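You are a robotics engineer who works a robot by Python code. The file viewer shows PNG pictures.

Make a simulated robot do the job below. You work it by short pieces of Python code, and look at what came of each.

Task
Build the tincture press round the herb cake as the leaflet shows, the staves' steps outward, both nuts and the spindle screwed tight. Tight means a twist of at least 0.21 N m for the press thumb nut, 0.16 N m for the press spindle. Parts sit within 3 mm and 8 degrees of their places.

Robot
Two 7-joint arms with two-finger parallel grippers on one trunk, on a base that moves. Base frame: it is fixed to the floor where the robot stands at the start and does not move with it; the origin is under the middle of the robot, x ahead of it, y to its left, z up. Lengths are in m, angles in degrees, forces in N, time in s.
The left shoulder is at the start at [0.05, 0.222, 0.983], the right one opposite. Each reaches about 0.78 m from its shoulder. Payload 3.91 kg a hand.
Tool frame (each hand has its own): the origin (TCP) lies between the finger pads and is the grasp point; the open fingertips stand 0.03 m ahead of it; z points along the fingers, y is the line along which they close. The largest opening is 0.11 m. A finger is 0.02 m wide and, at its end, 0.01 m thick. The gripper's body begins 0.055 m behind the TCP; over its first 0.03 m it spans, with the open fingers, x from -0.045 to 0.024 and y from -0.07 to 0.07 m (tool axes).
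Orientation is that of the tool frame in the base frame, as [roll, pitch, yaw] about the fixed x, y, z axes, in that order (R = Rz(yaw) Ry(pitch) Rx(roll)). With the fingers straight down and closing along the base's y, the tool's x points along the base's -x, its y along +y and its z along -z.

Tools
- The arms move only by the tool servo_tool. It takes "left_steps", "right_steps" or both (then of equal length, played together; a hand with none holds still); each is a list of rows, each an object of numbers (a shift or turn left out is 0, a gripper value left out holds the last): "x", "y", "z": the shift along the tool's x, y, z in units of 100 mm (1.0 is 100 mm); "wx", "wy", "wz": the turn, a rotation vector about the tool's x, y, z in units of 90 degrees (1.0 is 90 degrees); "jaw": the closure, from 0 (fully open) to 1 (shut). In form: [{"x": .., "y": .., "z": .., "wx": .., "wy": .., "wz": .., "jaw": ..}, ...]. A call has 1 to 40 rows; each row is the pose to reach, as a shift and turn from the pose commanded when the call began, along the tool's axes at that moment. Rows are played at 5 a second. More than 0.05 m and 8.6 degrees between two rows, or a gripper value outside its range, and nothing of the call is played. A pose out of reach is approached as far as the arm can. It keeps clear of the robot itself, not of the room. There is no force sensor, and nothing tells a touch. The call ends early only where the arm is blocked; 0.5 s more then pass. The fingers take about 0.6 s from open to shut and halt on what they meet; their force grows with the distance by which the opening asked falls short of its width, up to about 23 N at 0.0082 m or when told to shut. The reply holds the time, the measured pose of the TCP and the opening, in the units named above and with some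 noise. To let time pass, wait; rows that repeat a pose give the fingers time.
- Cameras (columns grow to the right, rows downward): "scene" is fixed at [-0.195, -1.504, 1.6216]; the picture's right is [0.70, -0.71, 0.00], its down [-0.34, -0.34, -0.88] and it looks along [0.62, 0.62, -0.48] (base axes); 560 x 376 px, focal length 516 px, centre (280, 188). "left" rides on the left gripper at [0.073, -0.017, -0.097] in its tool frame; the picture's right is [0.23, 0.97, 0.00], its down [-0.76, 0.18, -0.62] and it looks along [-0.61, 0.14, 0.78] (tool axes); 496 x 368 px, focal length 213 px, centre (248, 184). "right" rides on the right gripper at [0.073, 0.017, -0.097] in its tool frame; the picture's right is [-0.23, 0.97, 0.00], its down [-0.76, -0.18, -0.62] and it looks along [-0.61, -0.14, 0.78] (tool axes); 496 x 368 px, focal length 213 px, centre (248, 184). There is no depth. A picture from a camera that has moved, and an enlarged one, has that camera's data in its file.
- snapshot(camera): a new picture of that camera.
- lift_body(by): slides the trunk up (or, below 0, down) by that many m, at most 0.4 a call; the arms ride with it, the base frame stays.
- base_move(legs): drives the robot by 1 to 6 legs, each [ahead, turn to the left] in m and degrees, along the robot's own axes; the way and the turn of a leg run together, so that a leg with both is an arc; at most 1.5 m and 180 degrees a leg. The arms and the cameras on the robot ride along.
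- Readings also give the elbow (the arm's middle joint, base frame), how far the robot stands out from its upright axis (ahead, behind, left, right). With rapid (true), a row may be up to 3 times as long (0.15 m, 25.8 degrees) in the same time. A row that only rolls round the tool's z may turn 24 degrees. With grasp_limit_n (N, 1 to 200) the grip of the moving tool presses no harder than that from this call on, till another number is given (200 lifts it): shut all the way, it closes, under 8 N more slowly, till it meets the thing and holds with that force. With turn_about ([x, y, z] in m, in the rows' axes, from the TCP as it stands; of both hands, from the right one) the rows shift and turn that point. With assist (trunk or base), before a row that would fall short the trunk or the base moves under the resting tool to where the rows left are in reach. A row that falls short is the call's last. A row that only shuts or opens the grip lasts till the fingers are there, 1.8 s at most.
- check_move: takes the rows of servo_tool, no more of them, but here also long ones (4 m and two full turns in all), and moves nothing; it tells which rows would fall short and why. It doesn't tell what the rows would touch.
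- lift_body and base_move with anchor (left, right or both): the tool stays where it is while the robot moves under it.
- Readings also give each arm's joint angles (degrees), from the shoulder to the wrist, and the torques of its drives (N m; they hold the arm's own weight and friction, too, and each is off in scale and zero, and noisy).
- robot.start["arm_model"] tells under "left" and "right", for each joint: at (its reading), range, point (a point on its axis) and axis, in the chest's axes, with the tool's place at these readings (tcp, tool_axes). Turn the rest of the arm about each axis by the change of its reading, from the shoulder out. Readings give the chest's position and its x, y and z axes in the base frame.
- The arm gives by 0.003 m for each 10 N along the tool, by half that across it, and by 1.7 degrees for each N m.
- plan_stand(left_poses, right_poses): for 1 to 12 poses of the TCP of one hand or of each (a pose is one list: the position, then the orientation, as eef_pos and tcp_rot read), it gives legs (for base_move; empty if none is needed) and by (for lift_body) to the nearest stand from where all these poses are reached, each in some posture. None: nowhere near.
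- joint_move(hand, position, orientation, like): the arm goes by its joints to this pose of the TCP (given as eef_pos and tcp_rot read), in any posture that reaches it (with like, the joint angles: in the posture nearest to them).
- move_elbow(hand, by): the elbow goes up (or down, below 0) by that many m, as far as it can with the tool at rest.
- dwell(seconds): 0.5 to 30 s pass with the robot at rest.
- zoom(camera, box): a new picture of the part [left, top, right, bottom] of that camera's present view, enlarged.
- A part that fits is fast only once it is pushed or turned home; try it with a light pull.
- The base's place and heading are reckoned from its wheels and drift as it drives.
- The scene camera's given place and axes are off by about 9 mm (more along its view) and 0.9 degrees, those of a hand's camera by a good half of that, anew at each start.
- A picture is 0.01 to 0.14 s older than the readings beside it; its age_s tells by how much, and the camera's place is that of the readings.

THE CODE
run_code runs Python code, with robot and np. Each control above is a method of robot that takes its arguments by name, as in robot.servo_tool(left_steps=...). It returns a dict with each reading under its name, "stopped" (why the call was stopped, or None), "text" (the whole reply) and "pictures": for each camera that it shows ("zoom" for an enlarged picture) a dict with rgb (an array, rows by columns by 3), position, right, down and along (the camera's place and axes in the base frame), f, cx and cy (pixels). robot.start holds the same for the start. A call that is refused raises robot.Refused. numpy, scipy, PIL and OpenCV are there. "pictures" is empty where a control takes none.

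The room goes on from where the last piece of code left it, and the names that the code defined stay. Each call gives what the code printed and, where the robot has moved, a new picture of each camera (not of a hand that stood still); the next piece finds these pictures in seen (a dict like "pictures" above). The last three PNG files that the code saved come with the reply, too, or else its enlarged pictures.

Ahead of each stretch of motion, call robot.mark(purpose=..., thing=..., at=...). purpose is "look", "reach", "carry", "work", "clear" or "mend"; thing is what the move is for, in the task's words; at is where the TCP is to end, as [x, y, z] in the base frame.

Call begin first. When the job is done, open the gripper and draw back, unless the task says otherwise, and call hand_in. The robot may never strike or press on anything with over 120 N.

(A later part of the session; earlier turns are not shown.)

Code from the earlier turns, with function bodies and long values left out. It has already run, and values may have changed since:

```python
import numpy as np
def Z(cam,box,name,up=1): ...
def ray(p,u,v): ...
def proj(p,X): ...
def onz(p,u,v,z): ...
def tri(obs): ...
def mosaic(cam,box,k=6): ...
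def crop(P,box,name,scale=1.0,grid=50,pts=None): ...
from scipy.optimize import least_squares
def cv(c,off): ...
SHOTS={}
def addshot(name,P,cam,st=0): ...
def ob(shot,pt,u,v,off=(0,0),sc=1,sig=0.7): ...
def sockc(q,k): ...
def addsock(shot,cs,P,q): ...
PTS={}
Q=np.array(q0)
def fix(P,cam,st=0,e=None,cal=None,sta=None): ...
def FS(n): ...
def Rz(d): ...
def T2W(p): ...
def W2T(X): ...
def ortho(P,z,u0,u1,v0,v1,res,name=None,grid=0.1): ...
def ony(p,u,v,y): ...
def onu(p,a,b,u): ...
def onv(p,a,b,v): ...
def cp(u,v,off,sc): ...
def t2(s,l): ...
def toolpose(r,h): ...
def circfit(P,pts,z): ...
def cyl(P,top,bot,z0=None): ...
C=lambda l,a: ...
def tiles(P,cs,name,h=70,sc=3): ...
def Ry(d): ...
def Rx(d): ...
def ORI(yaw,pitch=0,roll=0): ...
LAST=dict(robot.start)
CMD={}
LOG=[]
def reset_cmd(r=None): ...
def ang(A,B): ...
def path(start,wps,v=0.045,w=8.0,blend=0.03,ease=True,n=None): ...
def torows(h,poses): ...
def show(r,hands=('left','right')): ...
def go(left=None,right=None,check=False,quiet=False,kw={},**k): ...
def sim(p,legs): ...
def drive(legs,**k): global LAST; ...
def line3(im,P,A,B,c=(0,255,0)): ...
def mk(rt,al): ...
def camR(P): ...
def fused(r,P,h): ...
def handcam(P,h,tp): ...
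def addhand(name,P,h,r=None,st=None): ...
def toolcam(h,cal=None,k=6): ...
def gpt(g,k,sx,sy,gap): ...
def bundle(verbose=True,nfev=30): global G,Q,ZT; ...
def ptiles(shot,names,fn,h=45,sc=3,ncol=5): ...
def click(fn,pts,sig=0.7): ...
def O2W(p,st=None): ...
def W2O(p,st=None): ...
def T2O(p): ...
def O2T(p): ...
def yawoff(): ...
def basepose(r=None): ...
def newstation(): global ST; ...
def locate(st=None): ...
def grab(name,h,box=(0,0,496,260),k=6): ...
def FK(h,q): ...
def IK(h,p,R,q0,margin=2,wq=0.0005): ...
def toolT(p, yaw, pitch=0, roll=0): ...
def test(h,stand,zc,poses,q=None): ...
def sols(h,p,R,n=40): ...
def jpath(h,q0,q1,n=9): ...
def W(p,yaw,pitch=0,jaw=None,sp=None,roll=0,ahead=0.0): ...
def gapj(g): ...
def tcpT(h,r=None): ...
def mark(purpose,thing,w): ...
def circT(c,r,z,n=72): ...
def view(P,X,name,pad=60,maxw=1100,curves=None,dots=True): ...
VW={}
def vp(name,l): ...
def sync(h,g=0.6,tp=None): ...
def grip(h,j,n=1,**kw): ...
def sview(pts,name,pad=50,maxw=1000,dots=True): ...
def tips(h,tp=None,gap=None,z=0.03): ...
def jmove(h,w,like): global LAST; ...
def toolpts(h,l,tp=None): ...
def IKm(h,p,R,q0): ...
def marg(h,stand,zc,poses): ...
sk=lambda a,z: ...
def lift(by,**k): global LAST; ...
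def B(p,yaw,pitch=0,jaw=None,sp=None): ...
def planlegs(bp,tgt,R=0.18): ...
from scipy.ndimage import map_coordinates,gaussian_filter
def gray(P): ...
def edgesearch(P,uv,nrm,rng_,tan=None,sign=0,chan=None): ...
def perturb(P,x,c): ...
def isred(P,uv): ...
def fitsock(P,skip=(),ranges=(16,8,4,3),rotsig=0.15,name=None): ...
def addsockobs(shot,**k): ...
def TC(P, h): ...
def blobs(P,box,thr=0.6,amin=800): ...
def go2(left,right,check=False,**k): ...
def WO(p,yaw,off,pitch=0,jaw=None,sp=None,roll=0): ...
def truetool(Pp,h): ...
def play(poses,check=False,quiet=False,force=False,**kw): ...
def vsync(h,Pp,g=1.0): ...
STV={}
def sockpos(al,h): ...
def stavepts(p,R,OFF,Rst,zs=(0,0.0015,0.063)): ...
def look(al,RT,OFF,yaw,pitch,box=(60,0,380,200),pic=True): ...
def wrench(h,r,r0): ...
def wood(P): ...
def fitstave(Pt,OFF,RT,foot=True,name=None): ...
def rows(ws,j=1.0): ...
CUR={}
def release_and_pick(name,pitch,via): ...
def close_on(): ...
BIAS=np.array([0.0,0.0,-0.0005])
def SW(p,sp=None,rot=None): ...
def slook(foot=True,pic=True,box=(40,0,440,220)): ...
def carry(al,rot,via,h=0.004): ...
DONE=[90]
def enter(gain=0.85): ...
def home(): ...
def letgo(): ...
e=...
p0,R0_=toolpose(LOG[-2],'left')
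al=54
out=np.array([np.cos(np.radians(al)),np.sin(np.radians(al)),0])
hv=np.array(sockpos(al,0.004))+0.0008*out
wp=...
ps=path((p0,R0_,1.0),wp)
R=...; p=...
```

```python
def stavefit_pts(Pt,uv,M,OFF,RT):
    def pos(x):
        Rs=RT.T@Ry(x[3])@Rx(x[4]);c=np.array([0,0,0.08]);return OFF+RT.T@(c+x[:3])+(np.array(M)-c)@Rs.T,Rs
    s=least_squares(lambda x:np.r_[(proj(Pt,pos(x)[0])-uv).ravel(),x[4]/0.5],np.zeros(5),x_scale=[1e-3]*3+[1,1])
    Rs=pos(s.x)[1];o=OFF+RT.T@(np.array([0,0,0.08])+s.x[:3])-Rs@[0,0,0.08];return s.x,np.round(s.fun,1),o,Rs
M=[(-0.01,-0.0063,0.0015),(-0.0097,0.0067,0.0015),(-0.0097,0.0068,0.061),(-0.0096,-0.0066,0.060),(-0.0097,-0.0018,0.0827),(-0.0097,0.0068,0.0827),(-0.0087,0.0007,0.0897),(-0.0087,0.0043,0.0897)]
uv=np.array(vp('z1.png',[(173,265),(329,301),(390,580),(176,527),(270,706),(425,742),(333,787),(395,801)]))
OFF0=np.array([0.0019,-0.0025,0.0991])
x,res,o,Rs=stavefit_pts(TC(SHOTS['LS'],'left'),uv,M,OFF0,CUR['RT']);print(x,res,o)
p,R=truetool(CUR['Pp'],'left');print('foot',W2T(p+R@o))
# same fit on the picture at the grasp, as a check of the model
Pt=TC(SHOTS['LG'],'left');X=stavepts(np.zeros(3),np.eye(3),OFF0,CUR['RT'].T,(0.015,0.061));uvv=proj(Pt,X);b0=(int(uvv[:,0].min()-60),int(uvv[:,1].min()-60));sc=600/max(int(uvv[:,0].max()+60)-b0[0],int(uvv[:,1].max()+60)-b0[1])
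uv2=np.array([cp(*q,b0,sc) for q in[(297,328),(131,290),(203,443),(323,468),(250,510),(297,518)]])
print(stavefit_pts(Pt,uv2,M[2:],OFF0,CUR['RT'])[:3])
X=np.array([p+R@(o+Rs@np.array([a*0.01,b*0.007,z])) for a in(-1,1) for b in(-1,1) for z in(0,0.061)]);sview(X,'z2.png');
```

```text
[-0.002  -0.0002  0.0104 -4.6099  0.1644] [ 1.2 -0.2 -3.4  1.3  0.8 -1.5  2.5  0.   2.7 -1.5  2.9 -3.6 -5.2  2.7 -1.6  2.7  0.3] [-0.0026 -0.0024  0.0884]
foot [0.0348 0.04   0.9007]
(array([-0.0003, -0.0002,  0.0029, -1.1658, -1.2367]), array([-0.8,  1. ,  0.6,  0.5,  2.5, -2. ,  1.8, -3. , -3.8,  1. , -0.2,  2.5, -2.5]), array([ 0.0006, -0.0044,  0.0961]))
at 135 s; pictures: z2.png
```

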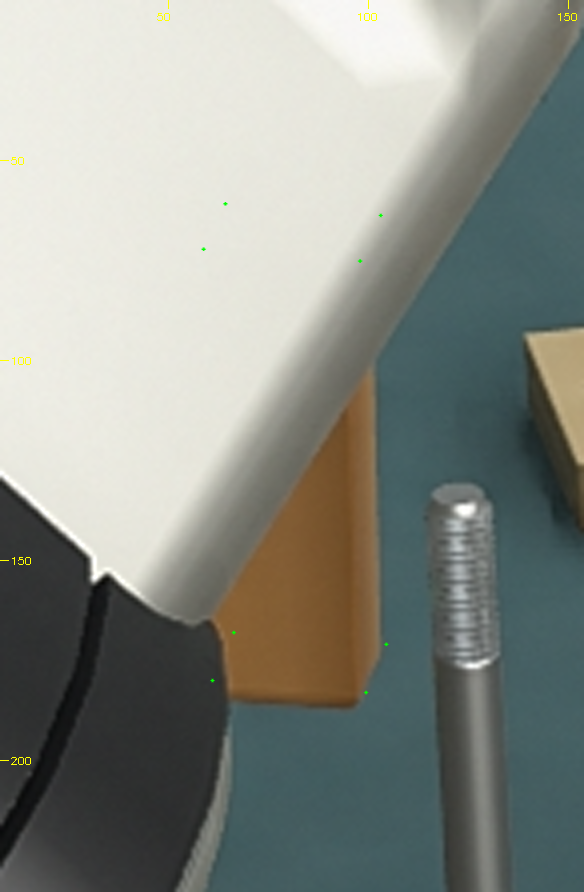

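```python
Pt=TC(SHOTS['LS'],'left');PS2,o2,sc2=VW['z2.png'];p,R=truetool(CUR['Pp'],'left')
def posf(x,M):
    Rs=CUR['RT'].T@Ry(x[3])@Rx(x[4]);c=np.array([0,0,0.08]);return OFF0+CUR['RT'].T@(c+x[:3])+(np.array(M)-c)@Rs.T,Rs
Ms=[(-0.0097,0.0067,0.0015),(-0.0097,-0.0067,0.0015)];uvs=np.array(vp('z2.png',[(360,702),(381,655)]))
wts=np.array([1,1,.5,.5,.4,.4,.3,.3])[:,None]
s=least_squares(lambda x:np.r_[((proj(Pt,posf(x,M)[0])-uv)*wts).ravel(),(proj(PS2,p+posf(x,Ms)[0]@R.T)-uvs).ravel()*1.5,x[4]/0.5],np.zeros(5),x_scale=[1e-3]*3+[1,1])
print(s.x,np.round(s.fun,1));o=posf(s.x,[(0,0,0)])[0][0];Rs=posf(s.x,[(0,0,0)])[1];print(o,W2T(p+R@o),'stave axis',Rz(-Q[3])@R@Rs[:,2])
```

```text
[-0.0005  0.0003  0.0078 -4.0781  0.1109] [ 2.8 -0.8 -3.1  0.4 -0.2 -0.4  1.9  0.6  1.  -0.2  0.2 -1.3 -1.9  0.9 -1.1  0.8 -0.1 -0.7 -0.7 -0.3  0.2]
[-0.0033 -0.002   0.0911] [0.034  0.0401 0.898 ] stave axis [ 0.0268 -0.0165  0.9995]
at 135 s; pictures: none, as the robot has not moved
```

```python
reset_cmd();vsync('left',CUR['Pp'],0.7)
CUR.update(OFF=o,pitch=-4.08,RT=ORI(0,-4.08),al=18,rot=108)
out=np.array([np.cos(np.radians(18)),np.sin(np.radians(18)),0]);hv=np.array(sockpos(18,0.005))+0.0008*out
mark('mend','stave',SW(hv))
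r=go([SW(hv+[0,0,0.06]+0.003*out),SW(hv+[0,0,0.025]+0.002*out,sp=0.03),SW(hv,sp=0.015)]);CUR['r0']=r
e=slook()
crop(FS('LS'),[500,200,2200,1320],'z2.png',0.7)
```

```text
left pos [ 0.8164 -0.3198  0.924 ] err mm [1.2 1.2 1.4] rot err [0.17 0.12 0.24] gap 0.0078 
   q [119.5, -4.2, -118.4, 73.9, -50.2, 69.3, -17.7] tq [12.87, 3.52, 4.32, -3.18, 0.05, -0.15, 0.0] elb [0.6838, -0.062, 1.1863]
t 137.4 stopped None base [0.3703, -0.239, -0.7] chest [0.3697, -0.239, 1.049] out [0.506, 0.293, 0.293, 0.559]
stave fit mm [-0.2   0.34] [(9, np.float64(0.2)), (8, np.float64(-0.7)), (4, np.float64(-2.9))]
{'n': 79, 'inl': 58, 'med': 0.56, 'd': array([ 0.02, -0.93, -0.03]), 'rot': array([-0.01,  0.03, -0.01]), 'ks': [162, -54, -18, -162]} 
foot err (radial,tang,h) mm [ 1.79 -0.05  6.94] rot [0.17 0.15 0.22]
at 137 s; pictures: scene, left, z1.png, z2.png
```

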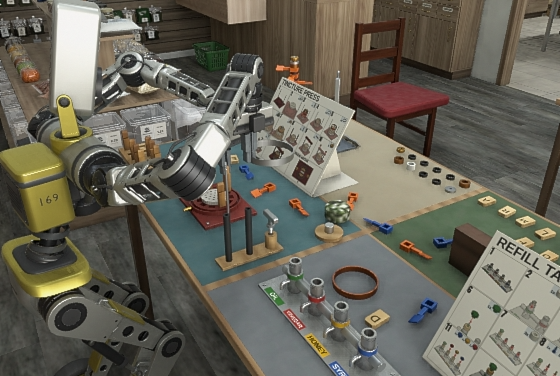

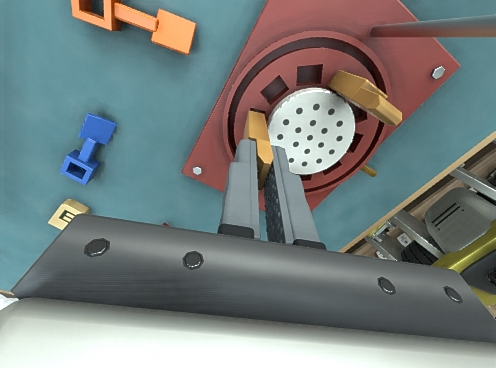

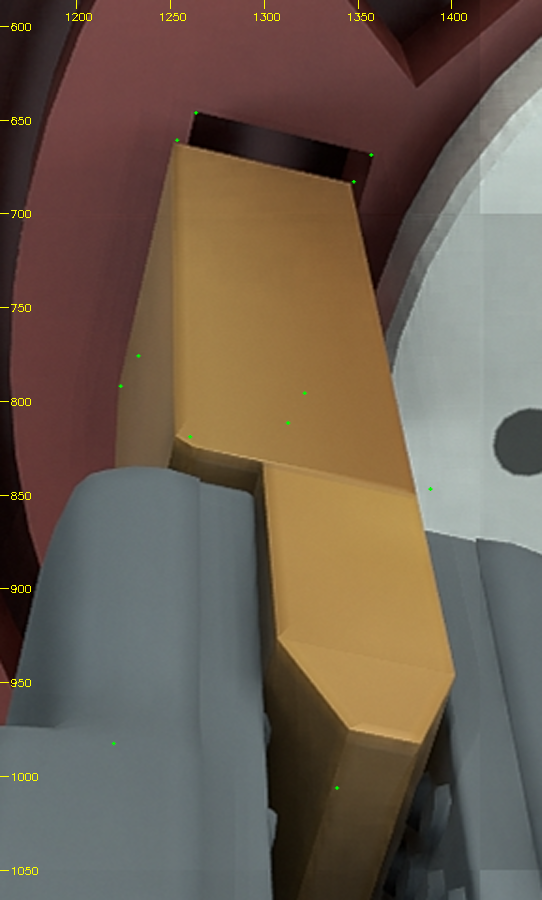

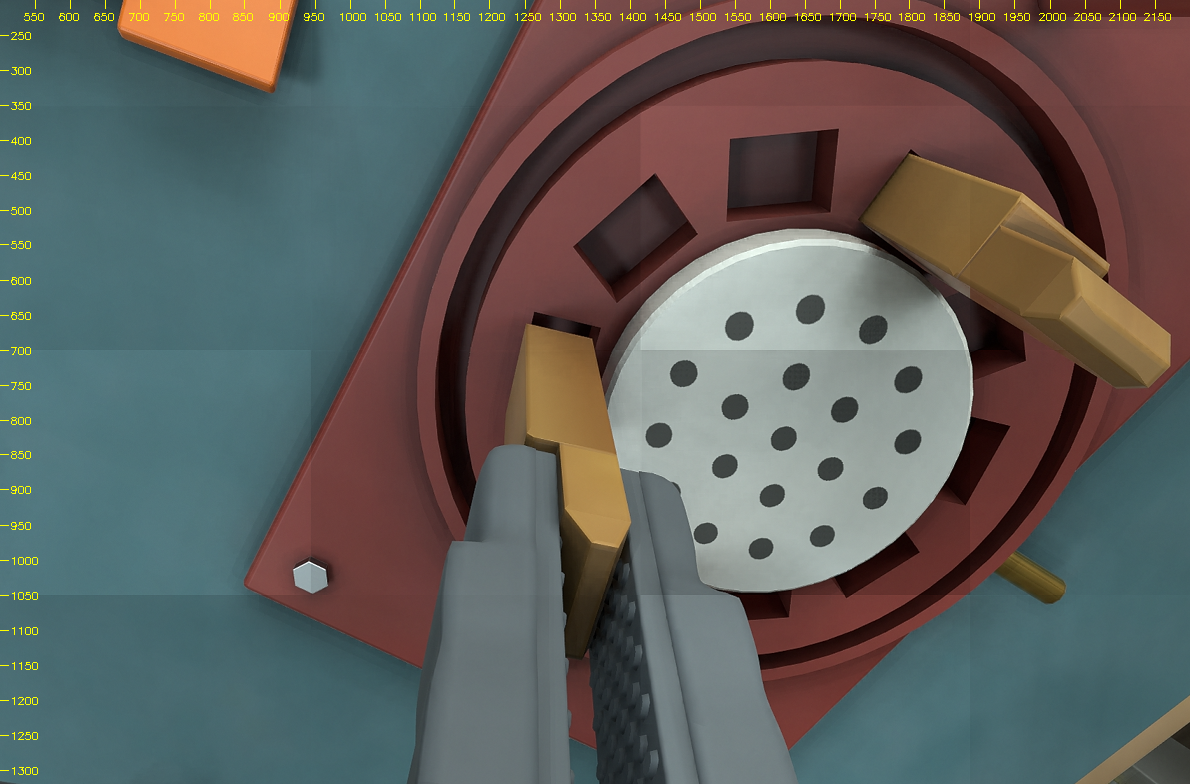

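```python
if enter(): print(home())
```

```text
{'n': 75, 'inl': 60, 'med': 0.38, 'd': array([ 0.13,  0.18, -0.87]), 'rot': array([ 0.18,  0.42, -0.11]), 'ks': [162, -54, -18, -162]} 
foot err (radial,tang,h) mm [-0.92 -0.54 -6.87] rot [ 0.43  0.44 -0.36]
force [-1.3 -2.1 -0.1]
{'n': 74, 'inl': 58, 'med': 0.38, 'd': array([ 0.22,  0.39, -0.01]), 'rot': array([ 0.15,  0.38, -0.06]), 'ks': [162, -54, -18, -162]} 
foot err (radial,tang,h) mm [ -1.09  -0.52 -14.36] rot [ 0.25 -0.04 -0.37]
force [-1.9 -2.4 -7.8]
True
at 140 s; pictures: scene, left, z1.png
```

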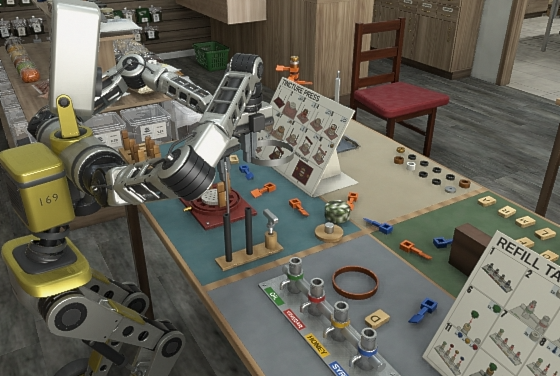

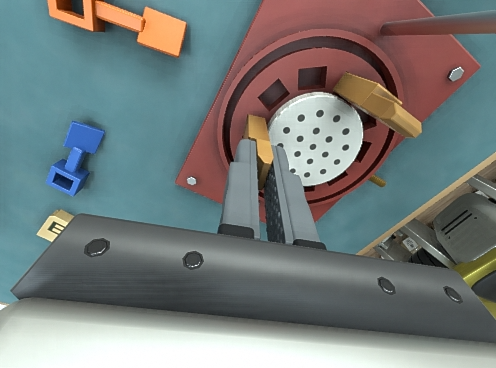

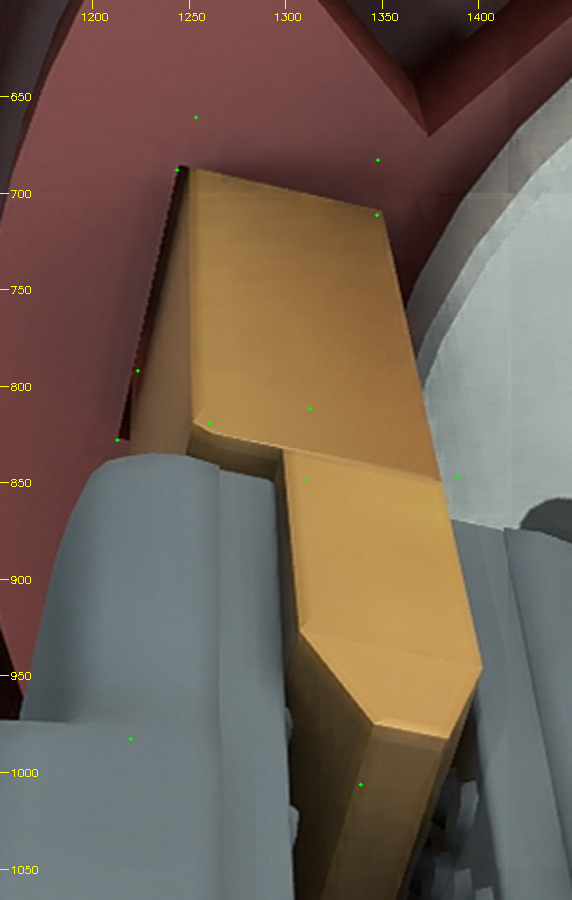

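```python
def retreat():
    p,R=CMD['left'];t=O2T(p);rot=CUR['rot']
    v=[(p+[0,0,0.022],R,None,0.03),(p+[0,0,0.06],R)]
    if t[0]>-0.02: v.append(W([-0.045,min(t[1],0.03)+0.015,0.995],rot*0.85,0))
    v.append(W([-0.085,0.16,0.99],rot*0.55,0));return v
def carry(al,rot,stop=False,h=0.004):
    s=STV[CUR['name']];CUR.update(al=al,rot=rot);assert (90*s['s']+rot-al)%360==0
    p0,R0=CMD['left'];out=np.array([np.cos(np.radians(al)),np.sin(np.radians(al)),0])
    hv=np.array(sockpos(al,h))+0.0008*out;top=np.r_[hv[:2]+0.002*out[:2],0.925]
    via=[SW([-0.075,0.27,0.925],rot=rot*0.4),SW([-0.07,0.11,0.925],rot=rot*0.85)] if s['v']>0.35 else [SW([-0.07,0.11,0.925],rot=rot*0.8)]
    if abs(al)<90: via.append(SW([-0.03,0.035,0.925],rot=rot*0.95))
    wp=[(p0+[0,0,0.025],R0,None,0.025),(p0+[0,0,0.095],R0),(p0+[0,0,0.118],R0,None,0.03)]+via+[SW(top,sp=0.035)]
    CUR['down']=[SW(top-[0,0,0.03],sp=0.022),SW(hv+[0,0,0.025]+0.0015*out,sp=0.04),SW(hv,sp=0.015)]
    mark('carry','stave',SW(hv))
    ps=path((*CMD['left'],1.0),wp)
    if not stop: ps+=path((*ps[-1][:2],1.0),CUR['down'])
    r=play({'left':ps},quiet=True);print(r['left_joint angles'],r['time'],r['stopped']);CUR['r0']=r
    if r['stopped']: raise RuntimeError('stopped')
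for k in STV: STV[k]['u']+=0.0008
letgo()
e=release_and_pick('B1',0,retreat())
if np.abs(e[:2]).max()<0.004:
    close_on();carry(-18,72);e=slook()
    crop(FS('LS'),[500,200,2200,1320],'z2.png',0.6)
```

```text
grasp err [-1.3  0.4 -1.9] [119.0, 65.5, -115.7, 114.3, -78.9, 86.1, -144.3]
gap 0.0081 OFF [-0.0011 -0.0025  0.0962]
[117.1, -12.1, -115.6, 64.9, -51.8, 76.3, -51.9] 149.7 None
stave fit mm [-0.05  0.09] [(9, np.float64(0.1)), (8, np.float64(-1.4)), (7, np.float64(-1.3))]
{'n': 66, 'inl': 63, 'med': 0.55, 'd': array([-0.33,  0.84, -0.2 ]), 'rot': array([0.11, 0.12, 0.02]), 'ks': [-126, 162, -54, 126, -162]} 
foot err (radial,tang,h) mm [-0.25 -1.94  2.73] rot [0.   0.11 0.01]
at 150 s; pictures: scene, left, z3.png, z1.png, z2.png
```

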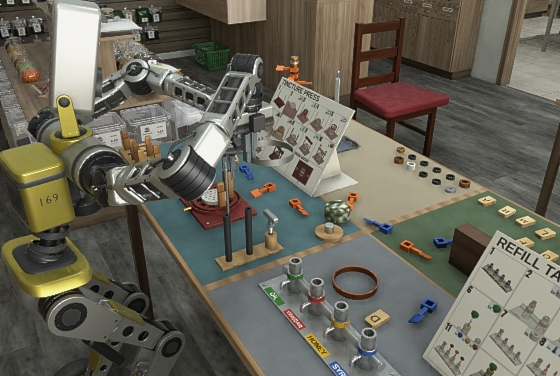

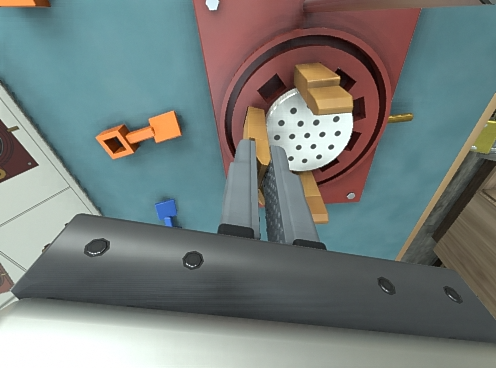

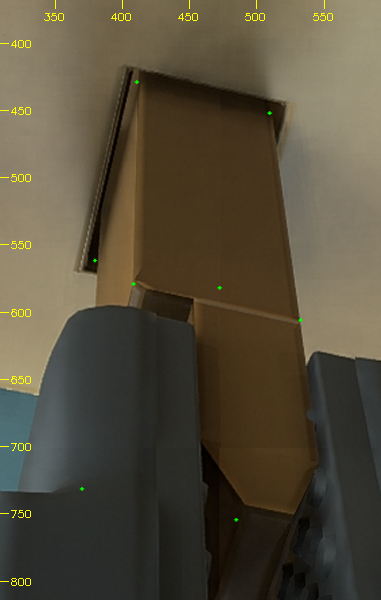

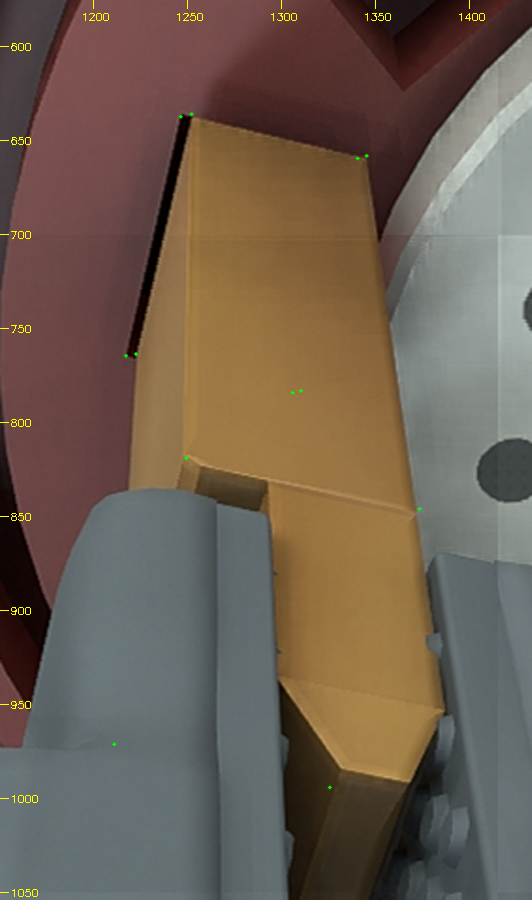

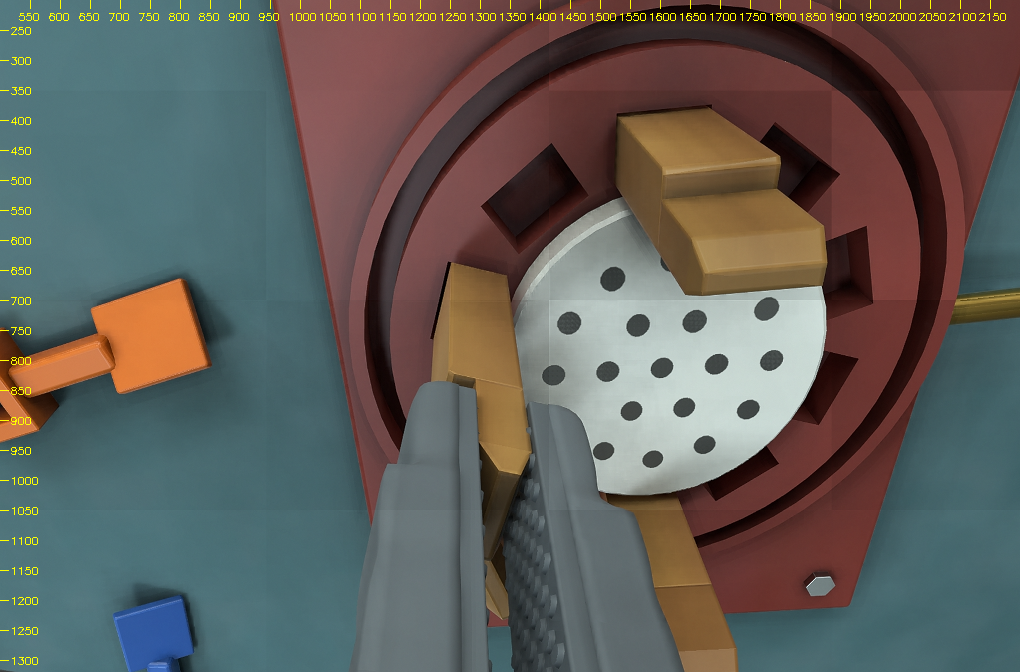

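```python
if enter(): print(home())
def radprof(P,z,a0,a1):
    rs=np.arange(0.058,0.085,0.0001);an=np.radians(np.linspace(a0,a1,30))
    X=np.array([[T2W([r*np.cos(a),r*np.sin(a),z]) for r in rs] for a in an]);uv=proj(P,X)-0.5
    g=map_coordinates(gray(P)[...,0],[uv[...,1],uv[...,0]],order=1).mean(0);d=g[4:]-g[:-4]
    from scipy.signal import find_peaks
    i,_=find_peaks(np.abs(d),height=0.12);return [(round(rs[k+2],4),round(float(d[k]),2)) for k in i]
for sh,arcs in(('R9',[(100,140),(170,175),(200,240)]),('L9',[(-40,0),(10,50),(130,170),(190,230)])):
    P=fitsock(FS(sh))[0]
    for a in arcs: print(sh,a,radprof(P,Q[2],*a))
```

```text
{'n': 63, 'inl': 49, 'med': 0.36, 'd': array([-0.37,  0.52,  0.19]), 'rot': array([ 0.12,  0.15, -0.02]), 'ks': [-126, 162, -54, 126, -162]} 
foot err (radial,tang,h) mm [-0.03 -0.53 -5.43] rot [ 0.12  0.15 -0.01]
force [ 0.4 -0.5 -0.4]
{'n': 68, 'inl': 54, 'med': 0.32, 'd': array([-0.69,  0.55,  0.07]), 'rot': array([ 0.02, -0.  ,  0.07]), 'ks': [-126, 162, -54, -18, 126, -162]} 
foot err (radial,tang,h) mm [ -0.47   0.09 -12.77] rot [-0.14 -0.07  0.03]
force [ 1.7  0.6 -7.3]
False
R9 (100, 140) [(np.float64(0.0679), -0.58), (np.float64(0.0748), 0.57), (np.float64(0.076), -1.26), (np.float64(0.0768), -0.32), (np.float64(0.0771), -0.16), (np.float64(0.0782), -0.16), (np.float64(0.0787), -0.31), (np.float64(0.0789), -0.39), (np.float64(0.0811), -0.13), (np.float64(0.0819), -0.14), (np.float64(0.0824), -0.14), (np.float64(0.0836), -0.15), (np.float64(0.0843), -0.15), (np.float64(0.0846), -0.15)]
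R9 (170, 175) [(np.float64(0.068), -0.65), (np.float64(0.0749), 0.51), (np.float64(0.079), -0.53)]
R9 (200, 240) [(np.float64(0.068), -0.54), (np.float64(0.0746), 0.51), (np.float64(0.0787), -0.23)]
L9 (-40, 0) [(np.float64(0.0681), -0.73), (np.float64(0.0732), 0.57)]
L9 (10, 50) [(np.float64(0.0681), -0.5), (np.float64(0.074), 0.16)]
L9 (130, 170) [(np.float64(0.068), -0.68), (np.float64(0.0757), 0.59), (np.float64(0.0798), -0.52)]
L9 (190, 230) [(np.float64(0.068), -0.95), (np.float64(0.0713), -1.0), (np.float64(0.0718), -0.5), (np.float64(0.0721), -0.37), (np.float64(0.0728), -0.4), (np.float64(0.0731), -0.27), (np.float64(0.0734), -0.13), (np.float64(0.0743), 0.16), (np.float64(0.0747), -0.16), (np.float64(0.0753), -0.17), (np.float64(0.076), -0.17), (np.float64(0.0767), -0.17), (np.float64(0.0774), -0.17), (np.float64(0.0781), -0.18), (np.float64(0.0791), -0.16), (np.float64(0.0801), -0.16)]
at 152 s; pictures: scene, left, z1.png
```

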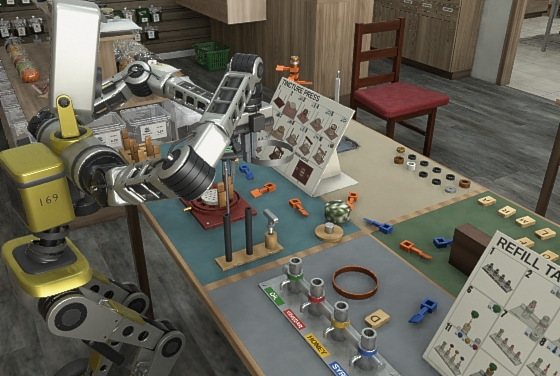

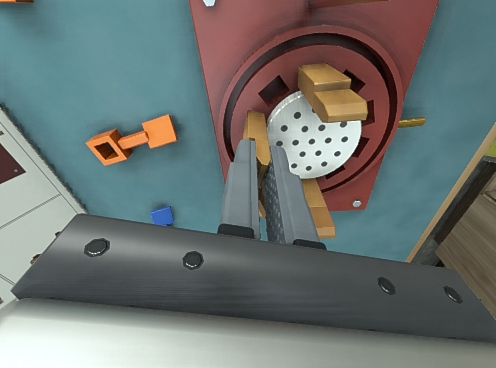

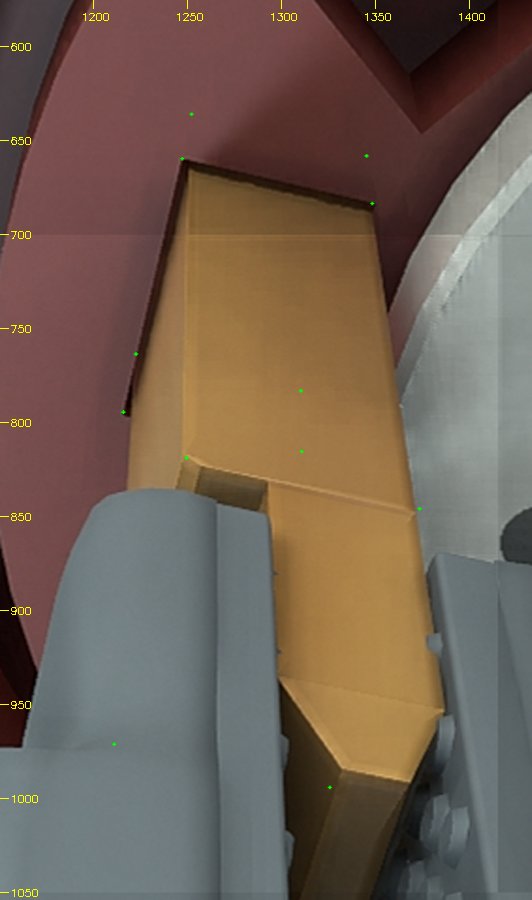

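```python
def fitsock(P,skip=(),ranges=(16,8,4,3),rotsig=0.12,name=None,ring=True):
    gray(P);c=np.array(Q[:3]);X=[];N=[];Tn=[];K=[]
    for k in range(-162,180,36):
        if k in skip: continue
        cs=sockc(Q,k)
        for i in range(4):
            A,B_=cs[i],cs[(i+1)%4];n=(A+B_)/2-cs.mean(0);n/=np.linalg.norm(n)
            for t in np.linspace(0.2,0.8,5): X.append(A+(B_-A)*t);N.append(n);Tn.append(B_-A);K.append(k)
    if ring:
        for a in np.radians(np.arange(0,360,3.)):
            e=np.array([np.cos(a),np.sin(a),0]);X.append(c+0.068*e);N.append(-e);Tn.append(np.cross([0,0,0.02],e));K.append(0)
    X=np.array(X);Tn=np.array(Tn);N=np.array(N);K=np.array(K);x=np.zeros(6)
    for rg in ranges:
        Pp=perturb(P,x,c);uv=proj(Pp,X);tn=proj(Pp,X+Tn*0.01)-uv;tn/=np.linalg.norm(tn,axis=1)[:,None];nr=np.stack([-tn[:,1],tn[:,0]],1)
        nr*=np.sign(((proj(Pp,X+N*0.001)-uv)*nr).sum(1))[:,None]
        off,st,_=edgesearch(P,uv,nr,rg,sign=1);m=uv+nr*off[:,None]
        ok=(st>0.12)&isred(P,m+nr*4)
        f=lambda y:np.r_[((proj(perturb(P,y,c),X[ok])-m[ok])*nr[ok]).sum(1)/0.9,y[:3]/0.002,y[3:]/np.radians(rotsig)]
        s=least_squares(f,x,x_scale=1e-3,loss='cauchy',f_scale=max(1.5,rg/3));x=s.x
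    e=s.fun[:ok.sum()]*0.9;Pp=perturb(P,x,c)
    info=dict(n=int(ok.sum()),inl=int((np.abs(e)<1.2).sum()),ring=int(((K[ok]==0)&(np.abs(e)<1.2)).sum()),med=float(np.median(np.abs(e)).round(2)),d=np.round(Rz(-Q[3])@x[:3]*1e3,2),rot=np.round(np.degrees(x[3:]),2),ks=[int(k) for k in set(K) if k and ((K[ok]==k)&(np.abs(e)<1.2)).sum()>=8])
    if name: view(Pp,np.vstack([sockc(Q,k) for k in range(-162,180,36)]+[circT([0,0],0.068,Q[2],48)]),name)
    return Pp,info,x
def descend():
    vsync('left',CUR['Pp'],0.5)
    al=CUR['al'];out=np.array([np.cos(np.radians(al)),np.sin(np.radians(al)),0]);hv=np.array(sockpos(al,0.004))+0.0006*out
    r=go([SW(hv+[0,0,0.06]+0.0015*out,sp=0.03),SW(hv+[0,0,0.025]+0.0012*out,sp=0.04),SW(hv,sp=0.015)],quiet=True);CUR['r0']=r;print(r['stopped'])
letgo()
e=release_and_pick('A2',0,retreat())
if np.abs(e[:2]).max()<0.004:
    close_on();carry(-54,36,stop=True);e=slook()
```

```text
grasp err [ 1.5  2.9 -1.3] [124.3, 80.6, -118.0, 120.3, -82.4, 92.6, -151.7]
gap 0.0082 OFF [ 0.0018 -0.0025  0.0967]
[123.7, -14.4, -106.7, 56.4, -49.2, 89.2, -88.5] 160.3 None
stave fit mm [-0.61 -0.6 ] [(6, np.float64(-0.2)), (8, np.float64(0.3)), (8, np.float64(0.1))]
{'n': 190, 'inl': 188, 'ring': 94, 'med': 0.38, 'd': array([-0.41, -0.93,  0.26]), 'rot': array([-0.09,  0.07,  0.  ]), 'ks': [-126, 162, -54, -162, 54, 126]} 
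foot err (radial,tang,h) mm [ 1.93 -0.66 99.49] rot [-0.21 -0.06 -0.09]
at 160 s; pictures: scene, left, z3.png, z1.png
```

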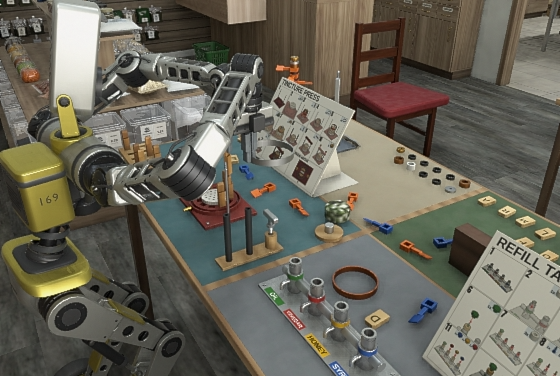

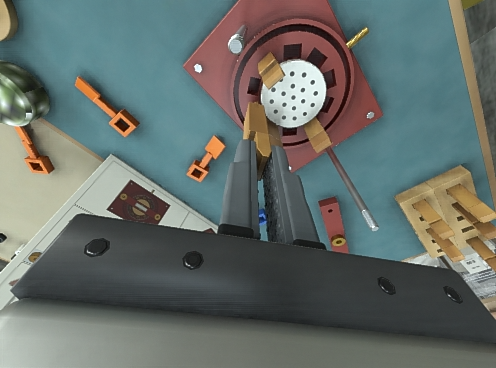

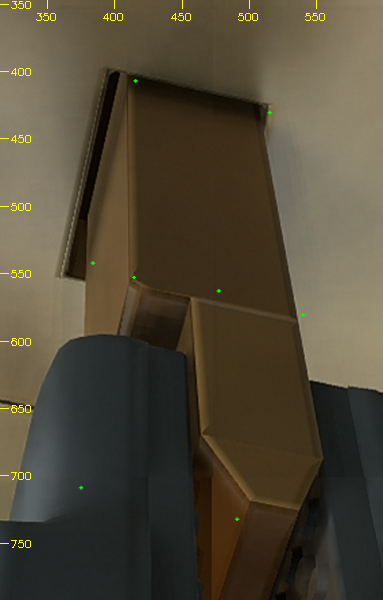

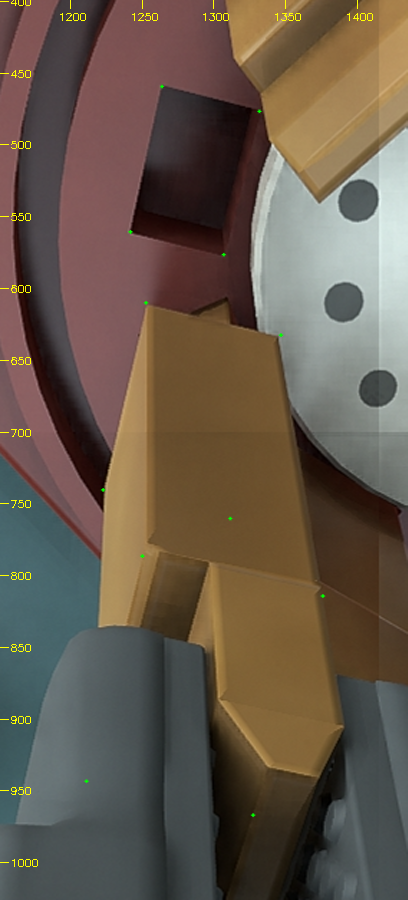

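```python
CUR['OFF']=np.array([0.0018,CUR['OFF'][1],0.0992]);e=slook()
descend();e=slook(False)
```

```text
stave fit mm [0.09 0.18] [(6, np.float64(0.1)), (8, np.float64(-0.3)), (8, np.float64(-0.3))]
{'n': 190, 'inl': 187, 'ring': 94, 'med': 0.37, 'd': array([-0.41, -0.93,  0.27]), 'rot': array([-0.07,  0.07,  0.  ]), 'ks': [-126, 162, -54, -162, 54, 126]} 
foot err (radial,tang,h) mm [ 1.79  0.01 96.99] rot [-0.19 -0.05 -0.09]
None
{'n': 161, 'inl': 156, 'ring': 87, 'med': 0.46, 'd': array([-0.45,  0.13, -0.25]), 'rot': array([-0.13,  0.06,  0.  ]), 'ks': [-126, 162, -162, 54, 126]} 
foot err (radial,tang,h) mm [2.18 0.88 3.51] rot [-0.28 -0.09 -0.05]
at 162 s; pictures: scene, left, z1.png
```

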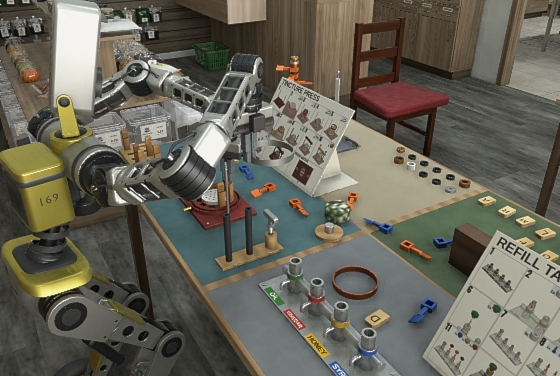

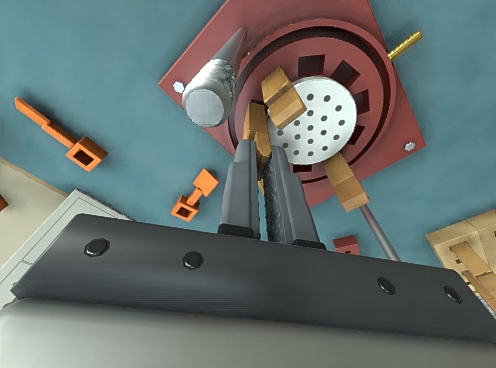

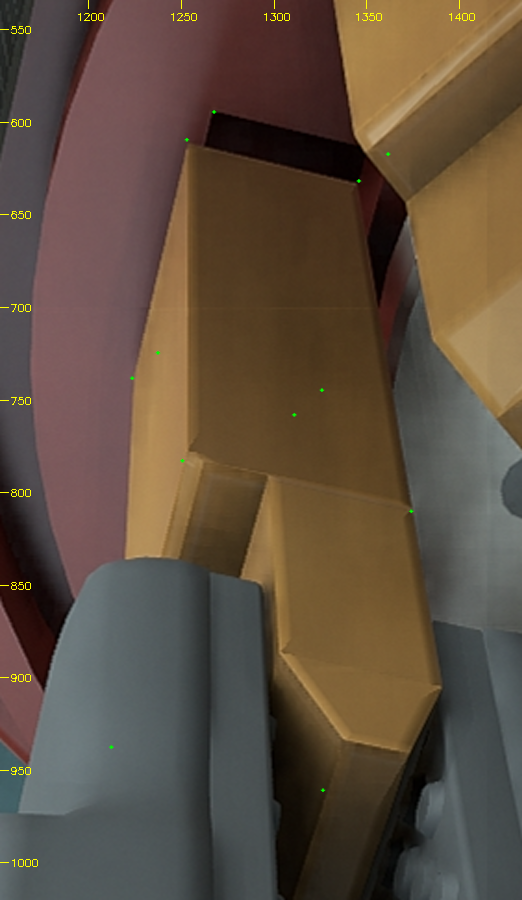

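```python
def home():
    al=CUR['al']
    r=play({'left':rows([SW(sockpos(al,h)) for h in(-0.010,-0.014,-0.0162)])},quiet=True)
    F=wrench('left',r,CUR['r0']);e=slook(False);print('force',F);return e[2]<-12.0
ok=enter() and home();print(ok)
def release_and_pick(name,pitch,via,yaw=0):
    s=STV[name];gp=np.array([s['u'],s['v']-0.0024*s['s'],0.886])
    g=W(gp,yaw,pitch,ahead=0.020,sp=0.014);pre=W(gp+[0,0,0.028],yaw,pitch,gapj(0.024),ahead=0.020,sp=0.03);pre0=W(gp+[0,0,0.05],yaw,pitch,gapj(0.024),ahead=0.020)
    mark('reach','stave',g)
    r=go(via+[pre0,pre,g],quiet=True);e=tcpT('left')-O2T(g[0]);print('grasp err',np.round(e*1e3,1),r['left_joint angles'])
    CUR.update(name=name,pitch=pitch,gp=gp,r1=r,g=g,yaw0=yaw);return e
def close_on():
    s=STV[CUR['name']];pitch=CUR['pitch'];r1=LAST;y0=CUR['yaw0']
    e=tcpT('left')-O2T(CUR['g'][0]);p,R=CMD['left']
    if np.abs(e[:2]).max()>0.0012:   # take the error out while the fingers close
        d=Rz(yawoff())@np.r_[e[:2],0]*0.7;CMD['left']=(p+d,R);r=play({'left':[(p,R,gapj(0.018)),(p,R,1.0)]},quiet=True);r1=r
    else: r=grip('left',1.0,quiet=True)
    grab('LG','left',(180,40,340,220))
    p=(2*O2T(SHOTS['LG']['tool'][0])+tcpT('left',r1))/3+BIAS;RT=ORI(0,pitch)
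    OFF=ORI(y0,pitch).T@(np.array([s['u'],p[1]+0.0025*s['s'],0.8073])-p);CUR.update(OFF=OFF,RT=RT)
    if y0==180: s['s']=-s['s']
    print('gap',r['left_finger_gap'],'OFF',OFF,'err',np.round((p-O2T(CUR['g'][0]))*1e3,1))
    Pt=TC(SHOTS['LG'],'left');view(Pt,stavepts(np.zeros(3),np.eye(3),OFF,RT.T,(0.015,0.061)),'z3.png',maxw=600)
if ok:
    letgo()
    e=release_and_pick('A1',0,retreat())
    if np.abs(e[:2]).max()<0.004:
        close_on();carry(54,144,stop=True);e=slook()
```

```text
{'n': 161, 'inl': 149, 'ring': 86, 'med': 0.59, 'd': array([-0.48, -0.12, -0.01]), 'rot': array([-0.09,  0.05, -0.  ]), 'ks': [-126, 162, -54, -162, 54, 126]} 
foot err (radial,tang,h) mm [ 0.13 -0.71 -3.66] rot [-0.04  0.32 -0.09]
force [ 0.6  0.1 -1.3]
{'n': 159, 'inl': 146, 'ring': 87, 'med': 0.56, 'd': array([ 0.15, -0.05,  0.16]), 'rot': array([-0.11,  0.11, -0.05]), 'ks': [-126, 162, -162, 126]} 
foot err (radial,tang,h) mm [ -0.18  -0.8  -10.58] rot [-0.01  0.02 -0.04]
force [  1.4  -0.6 -10.2]
False
at 164 s; pictures: scene, left, z1.png
```

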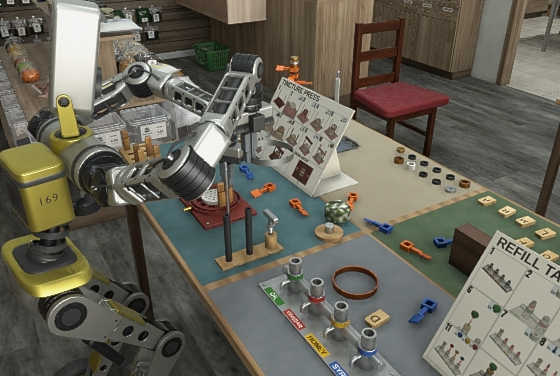

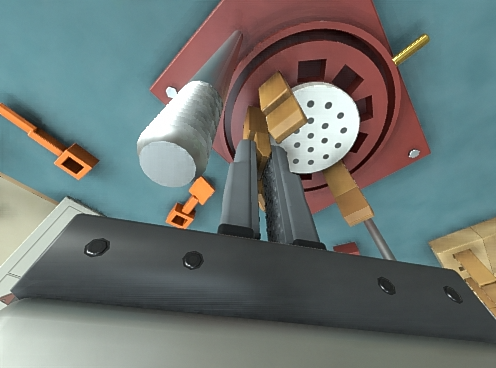

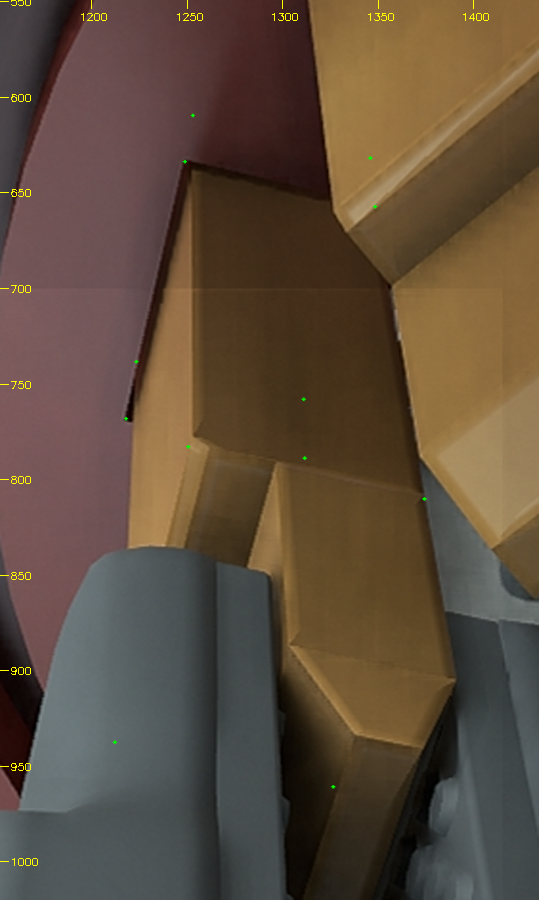

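```python
DONE.append(CUR['al']);mark('clear','stave',SW(sockpos(CUR['al'],0.04)))
play({'left':[SW(sockpos(CUR['al'],-0.012))[:2]+(gapj(0.023),)]},quiet=True)
e=release_and_pick('A1',0,retreat())
if np.abs(e[:2]).max()<0.004:
    close_on();carry(54,144,stop=True);e=slook()
    crop(FS('LS'),[700,200,2200,1320],'z2.png',0.7)
```

```text
grasp err [0.  1.1 3.2] [127.6, 74.6, -121.1, 126.1, -79.5, 89.1, -141.0]
gap 0.0081 OFF [-0.     -0.0025  0.1011] err [-0.   0.6  2.4]
[135.4, -5.3, -123.4, 70.1, -34.0, 80.2, 9.6] 174.0 None
stave fit mm [0.19 0.15] [(5, np.float64(0.1)), (8, np.float64(0.2)), (1, np.float64(-2.7))]
{'n': 160, 'inl': 158, 'ring': 94, 'med': 0.22, 'd': array([ 0.06, -0.22, -0.72]), 'rot': array([-0.13, -0.03, -0.01]), 'ks': [162, -126, -162, 54]} 
foot err (radial,tang,h) mm [  2.81  -0.6  100.53] rot [ 0.12  0.02 -0.1 ]
at 174 s; pictures: scene, left, z3.png, z1.png, z2.png
```

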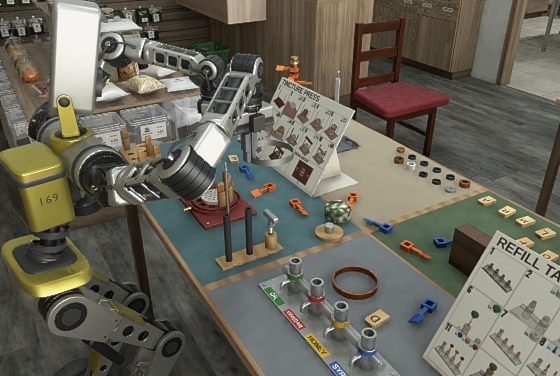

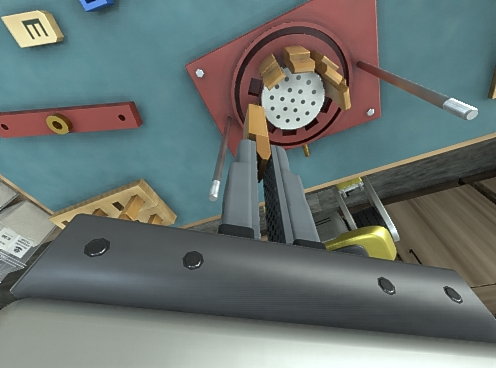

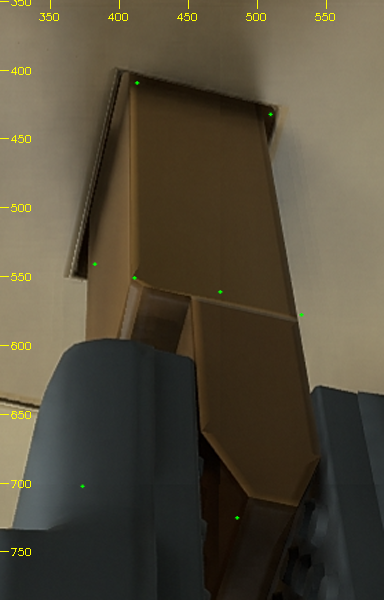

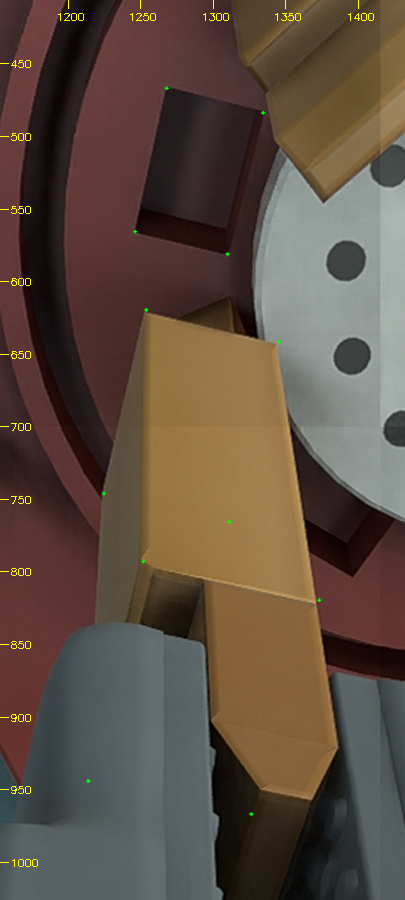

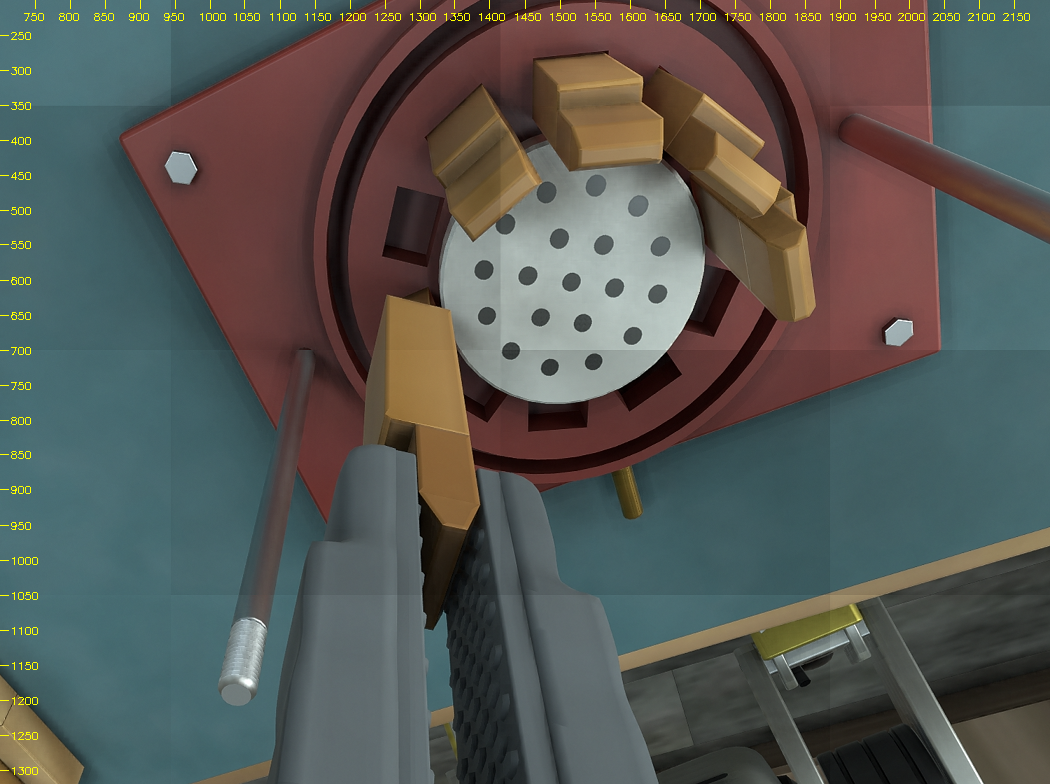

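```python
descend();e=slook()
p,R=truetool(CUR['Pp'],'left');print('rod in tool',R.T@(PTS['rod+']-p))
if abs(e[0])<3 and abs(e[1])<3 and 0.5<e[2]<8: ok=enter() and home();print(ok)
```

```text
None
stave fit mm [ 0.15 -0.14] [(9, np.float64(0.2)), (8, np.float64(-1.1)), (7, np.float64(-1.9))]
{'n': 121, 'inl': 119, 'ring': 80, 'med': 0.31, 'd': array([-0.17, -0.04, -0.17]), 'rot': array([-0.02, -0.12,  0.01]), 'ks': [162, -126, -162, 54]} 
foot err (radial,tang,h) mm [-0.32  1.27  4.74] rot [ 0.18 -0.1  -0.28]
rod in tool [-0.0533 -0.0285 -0.0559]
{'n': 109, 'inl': 108, 'ring': 80, 'med': 0.26, 'd': array([-0.33, -0.63,  0.88]), 'rot': array([-0.03, -0.07, -0.01]), 'ks': [-126, -162]} 
foot err (radial,tang,h) mm [ 0.5  -0.07 -4.18] rot [ 0.14 -0.1   0.24]
force [ 0.6 -0.6 -1.3]
{'n': 108, 'inl': 107, 'ring': 79, 'med': 0.31, 'd': array([0.29, 0.12, 1.04]), 'rot': array([-0.06, -0.08,  0.01]), 'ks': [-126, -162]} 
foot err (radial,tang,h) mm [  0.56  -0.35 -12.48] rot [ 0.23 -0.18  0.25]
force [ 1.3 -1.1 -6.8]
True
at 178 s; pictures: scene, left, z1.png
```

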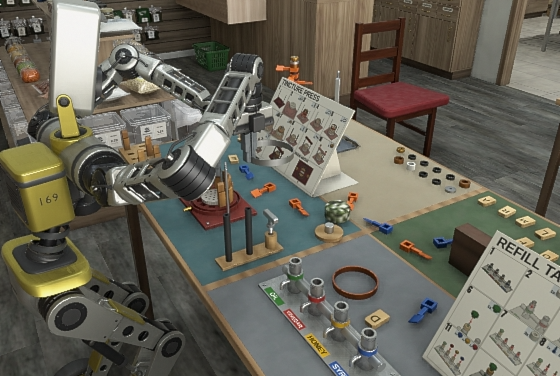

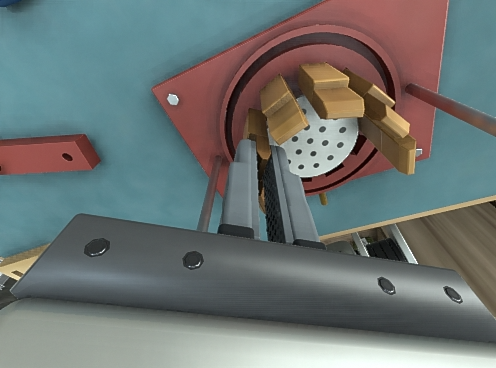

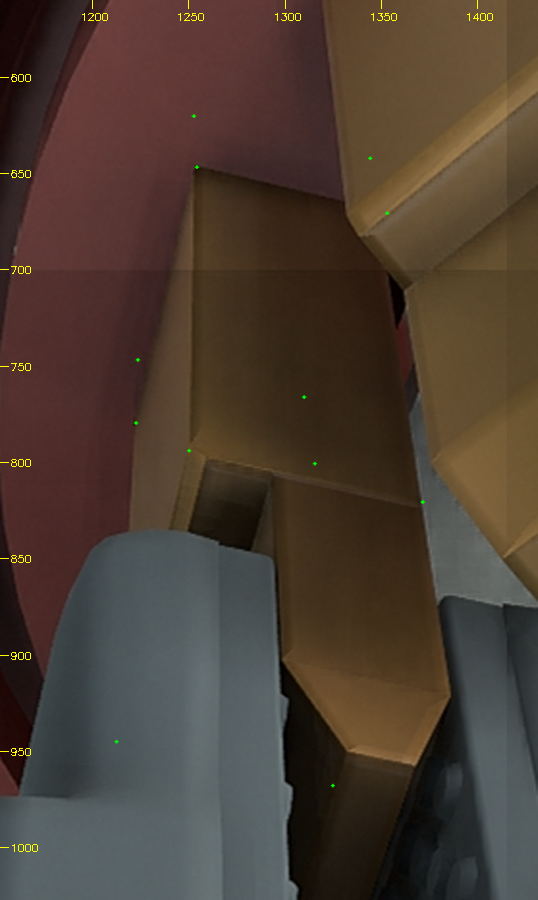

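```python
def cycle(name,al,rot,yaw0=0):
    letgo()
    via=retreat()
    e=release_and_pick(name,0,via,yaw0)
    assert np.abs(e[:2]).max()<0.004
    close_on();carry(al,rot);return slook()
e=cycle('B2',126,36)
```

```text
grasp err [-1.2  0.8 -0.4] [124.0, 68.7, -121.5, 109.9, -78.8, 86.7, -152.2]
gap 0.0078 OFF [-0.001   0.0025  0.0977] err [-1.  0. -1.]
[123.8, 3.2, -114.1, 94.3, -55.5, 69.4, -76.4] 188.5 None
stave fit mm [-1.1  -0.53] [(9, np.float64(0.0)), (8, np.float64(-0.5)), (5, np.float64(-1.7))]
{'n': 114, 'inl': 95, 'ring': 59, 'med': 0.54, 'd': array([-0.72,  0.  , -0.73]), 'rot': array([ 0.02,  0.1 , -0.11]), 'ks': [162, -126, -162]} 
foot err (radial,tang,h) mm [0.49 0.41 3.54] rot [0.04 0.18 0.18]
at 189 s; pictures: scene, left, z3.png, z1.png
```

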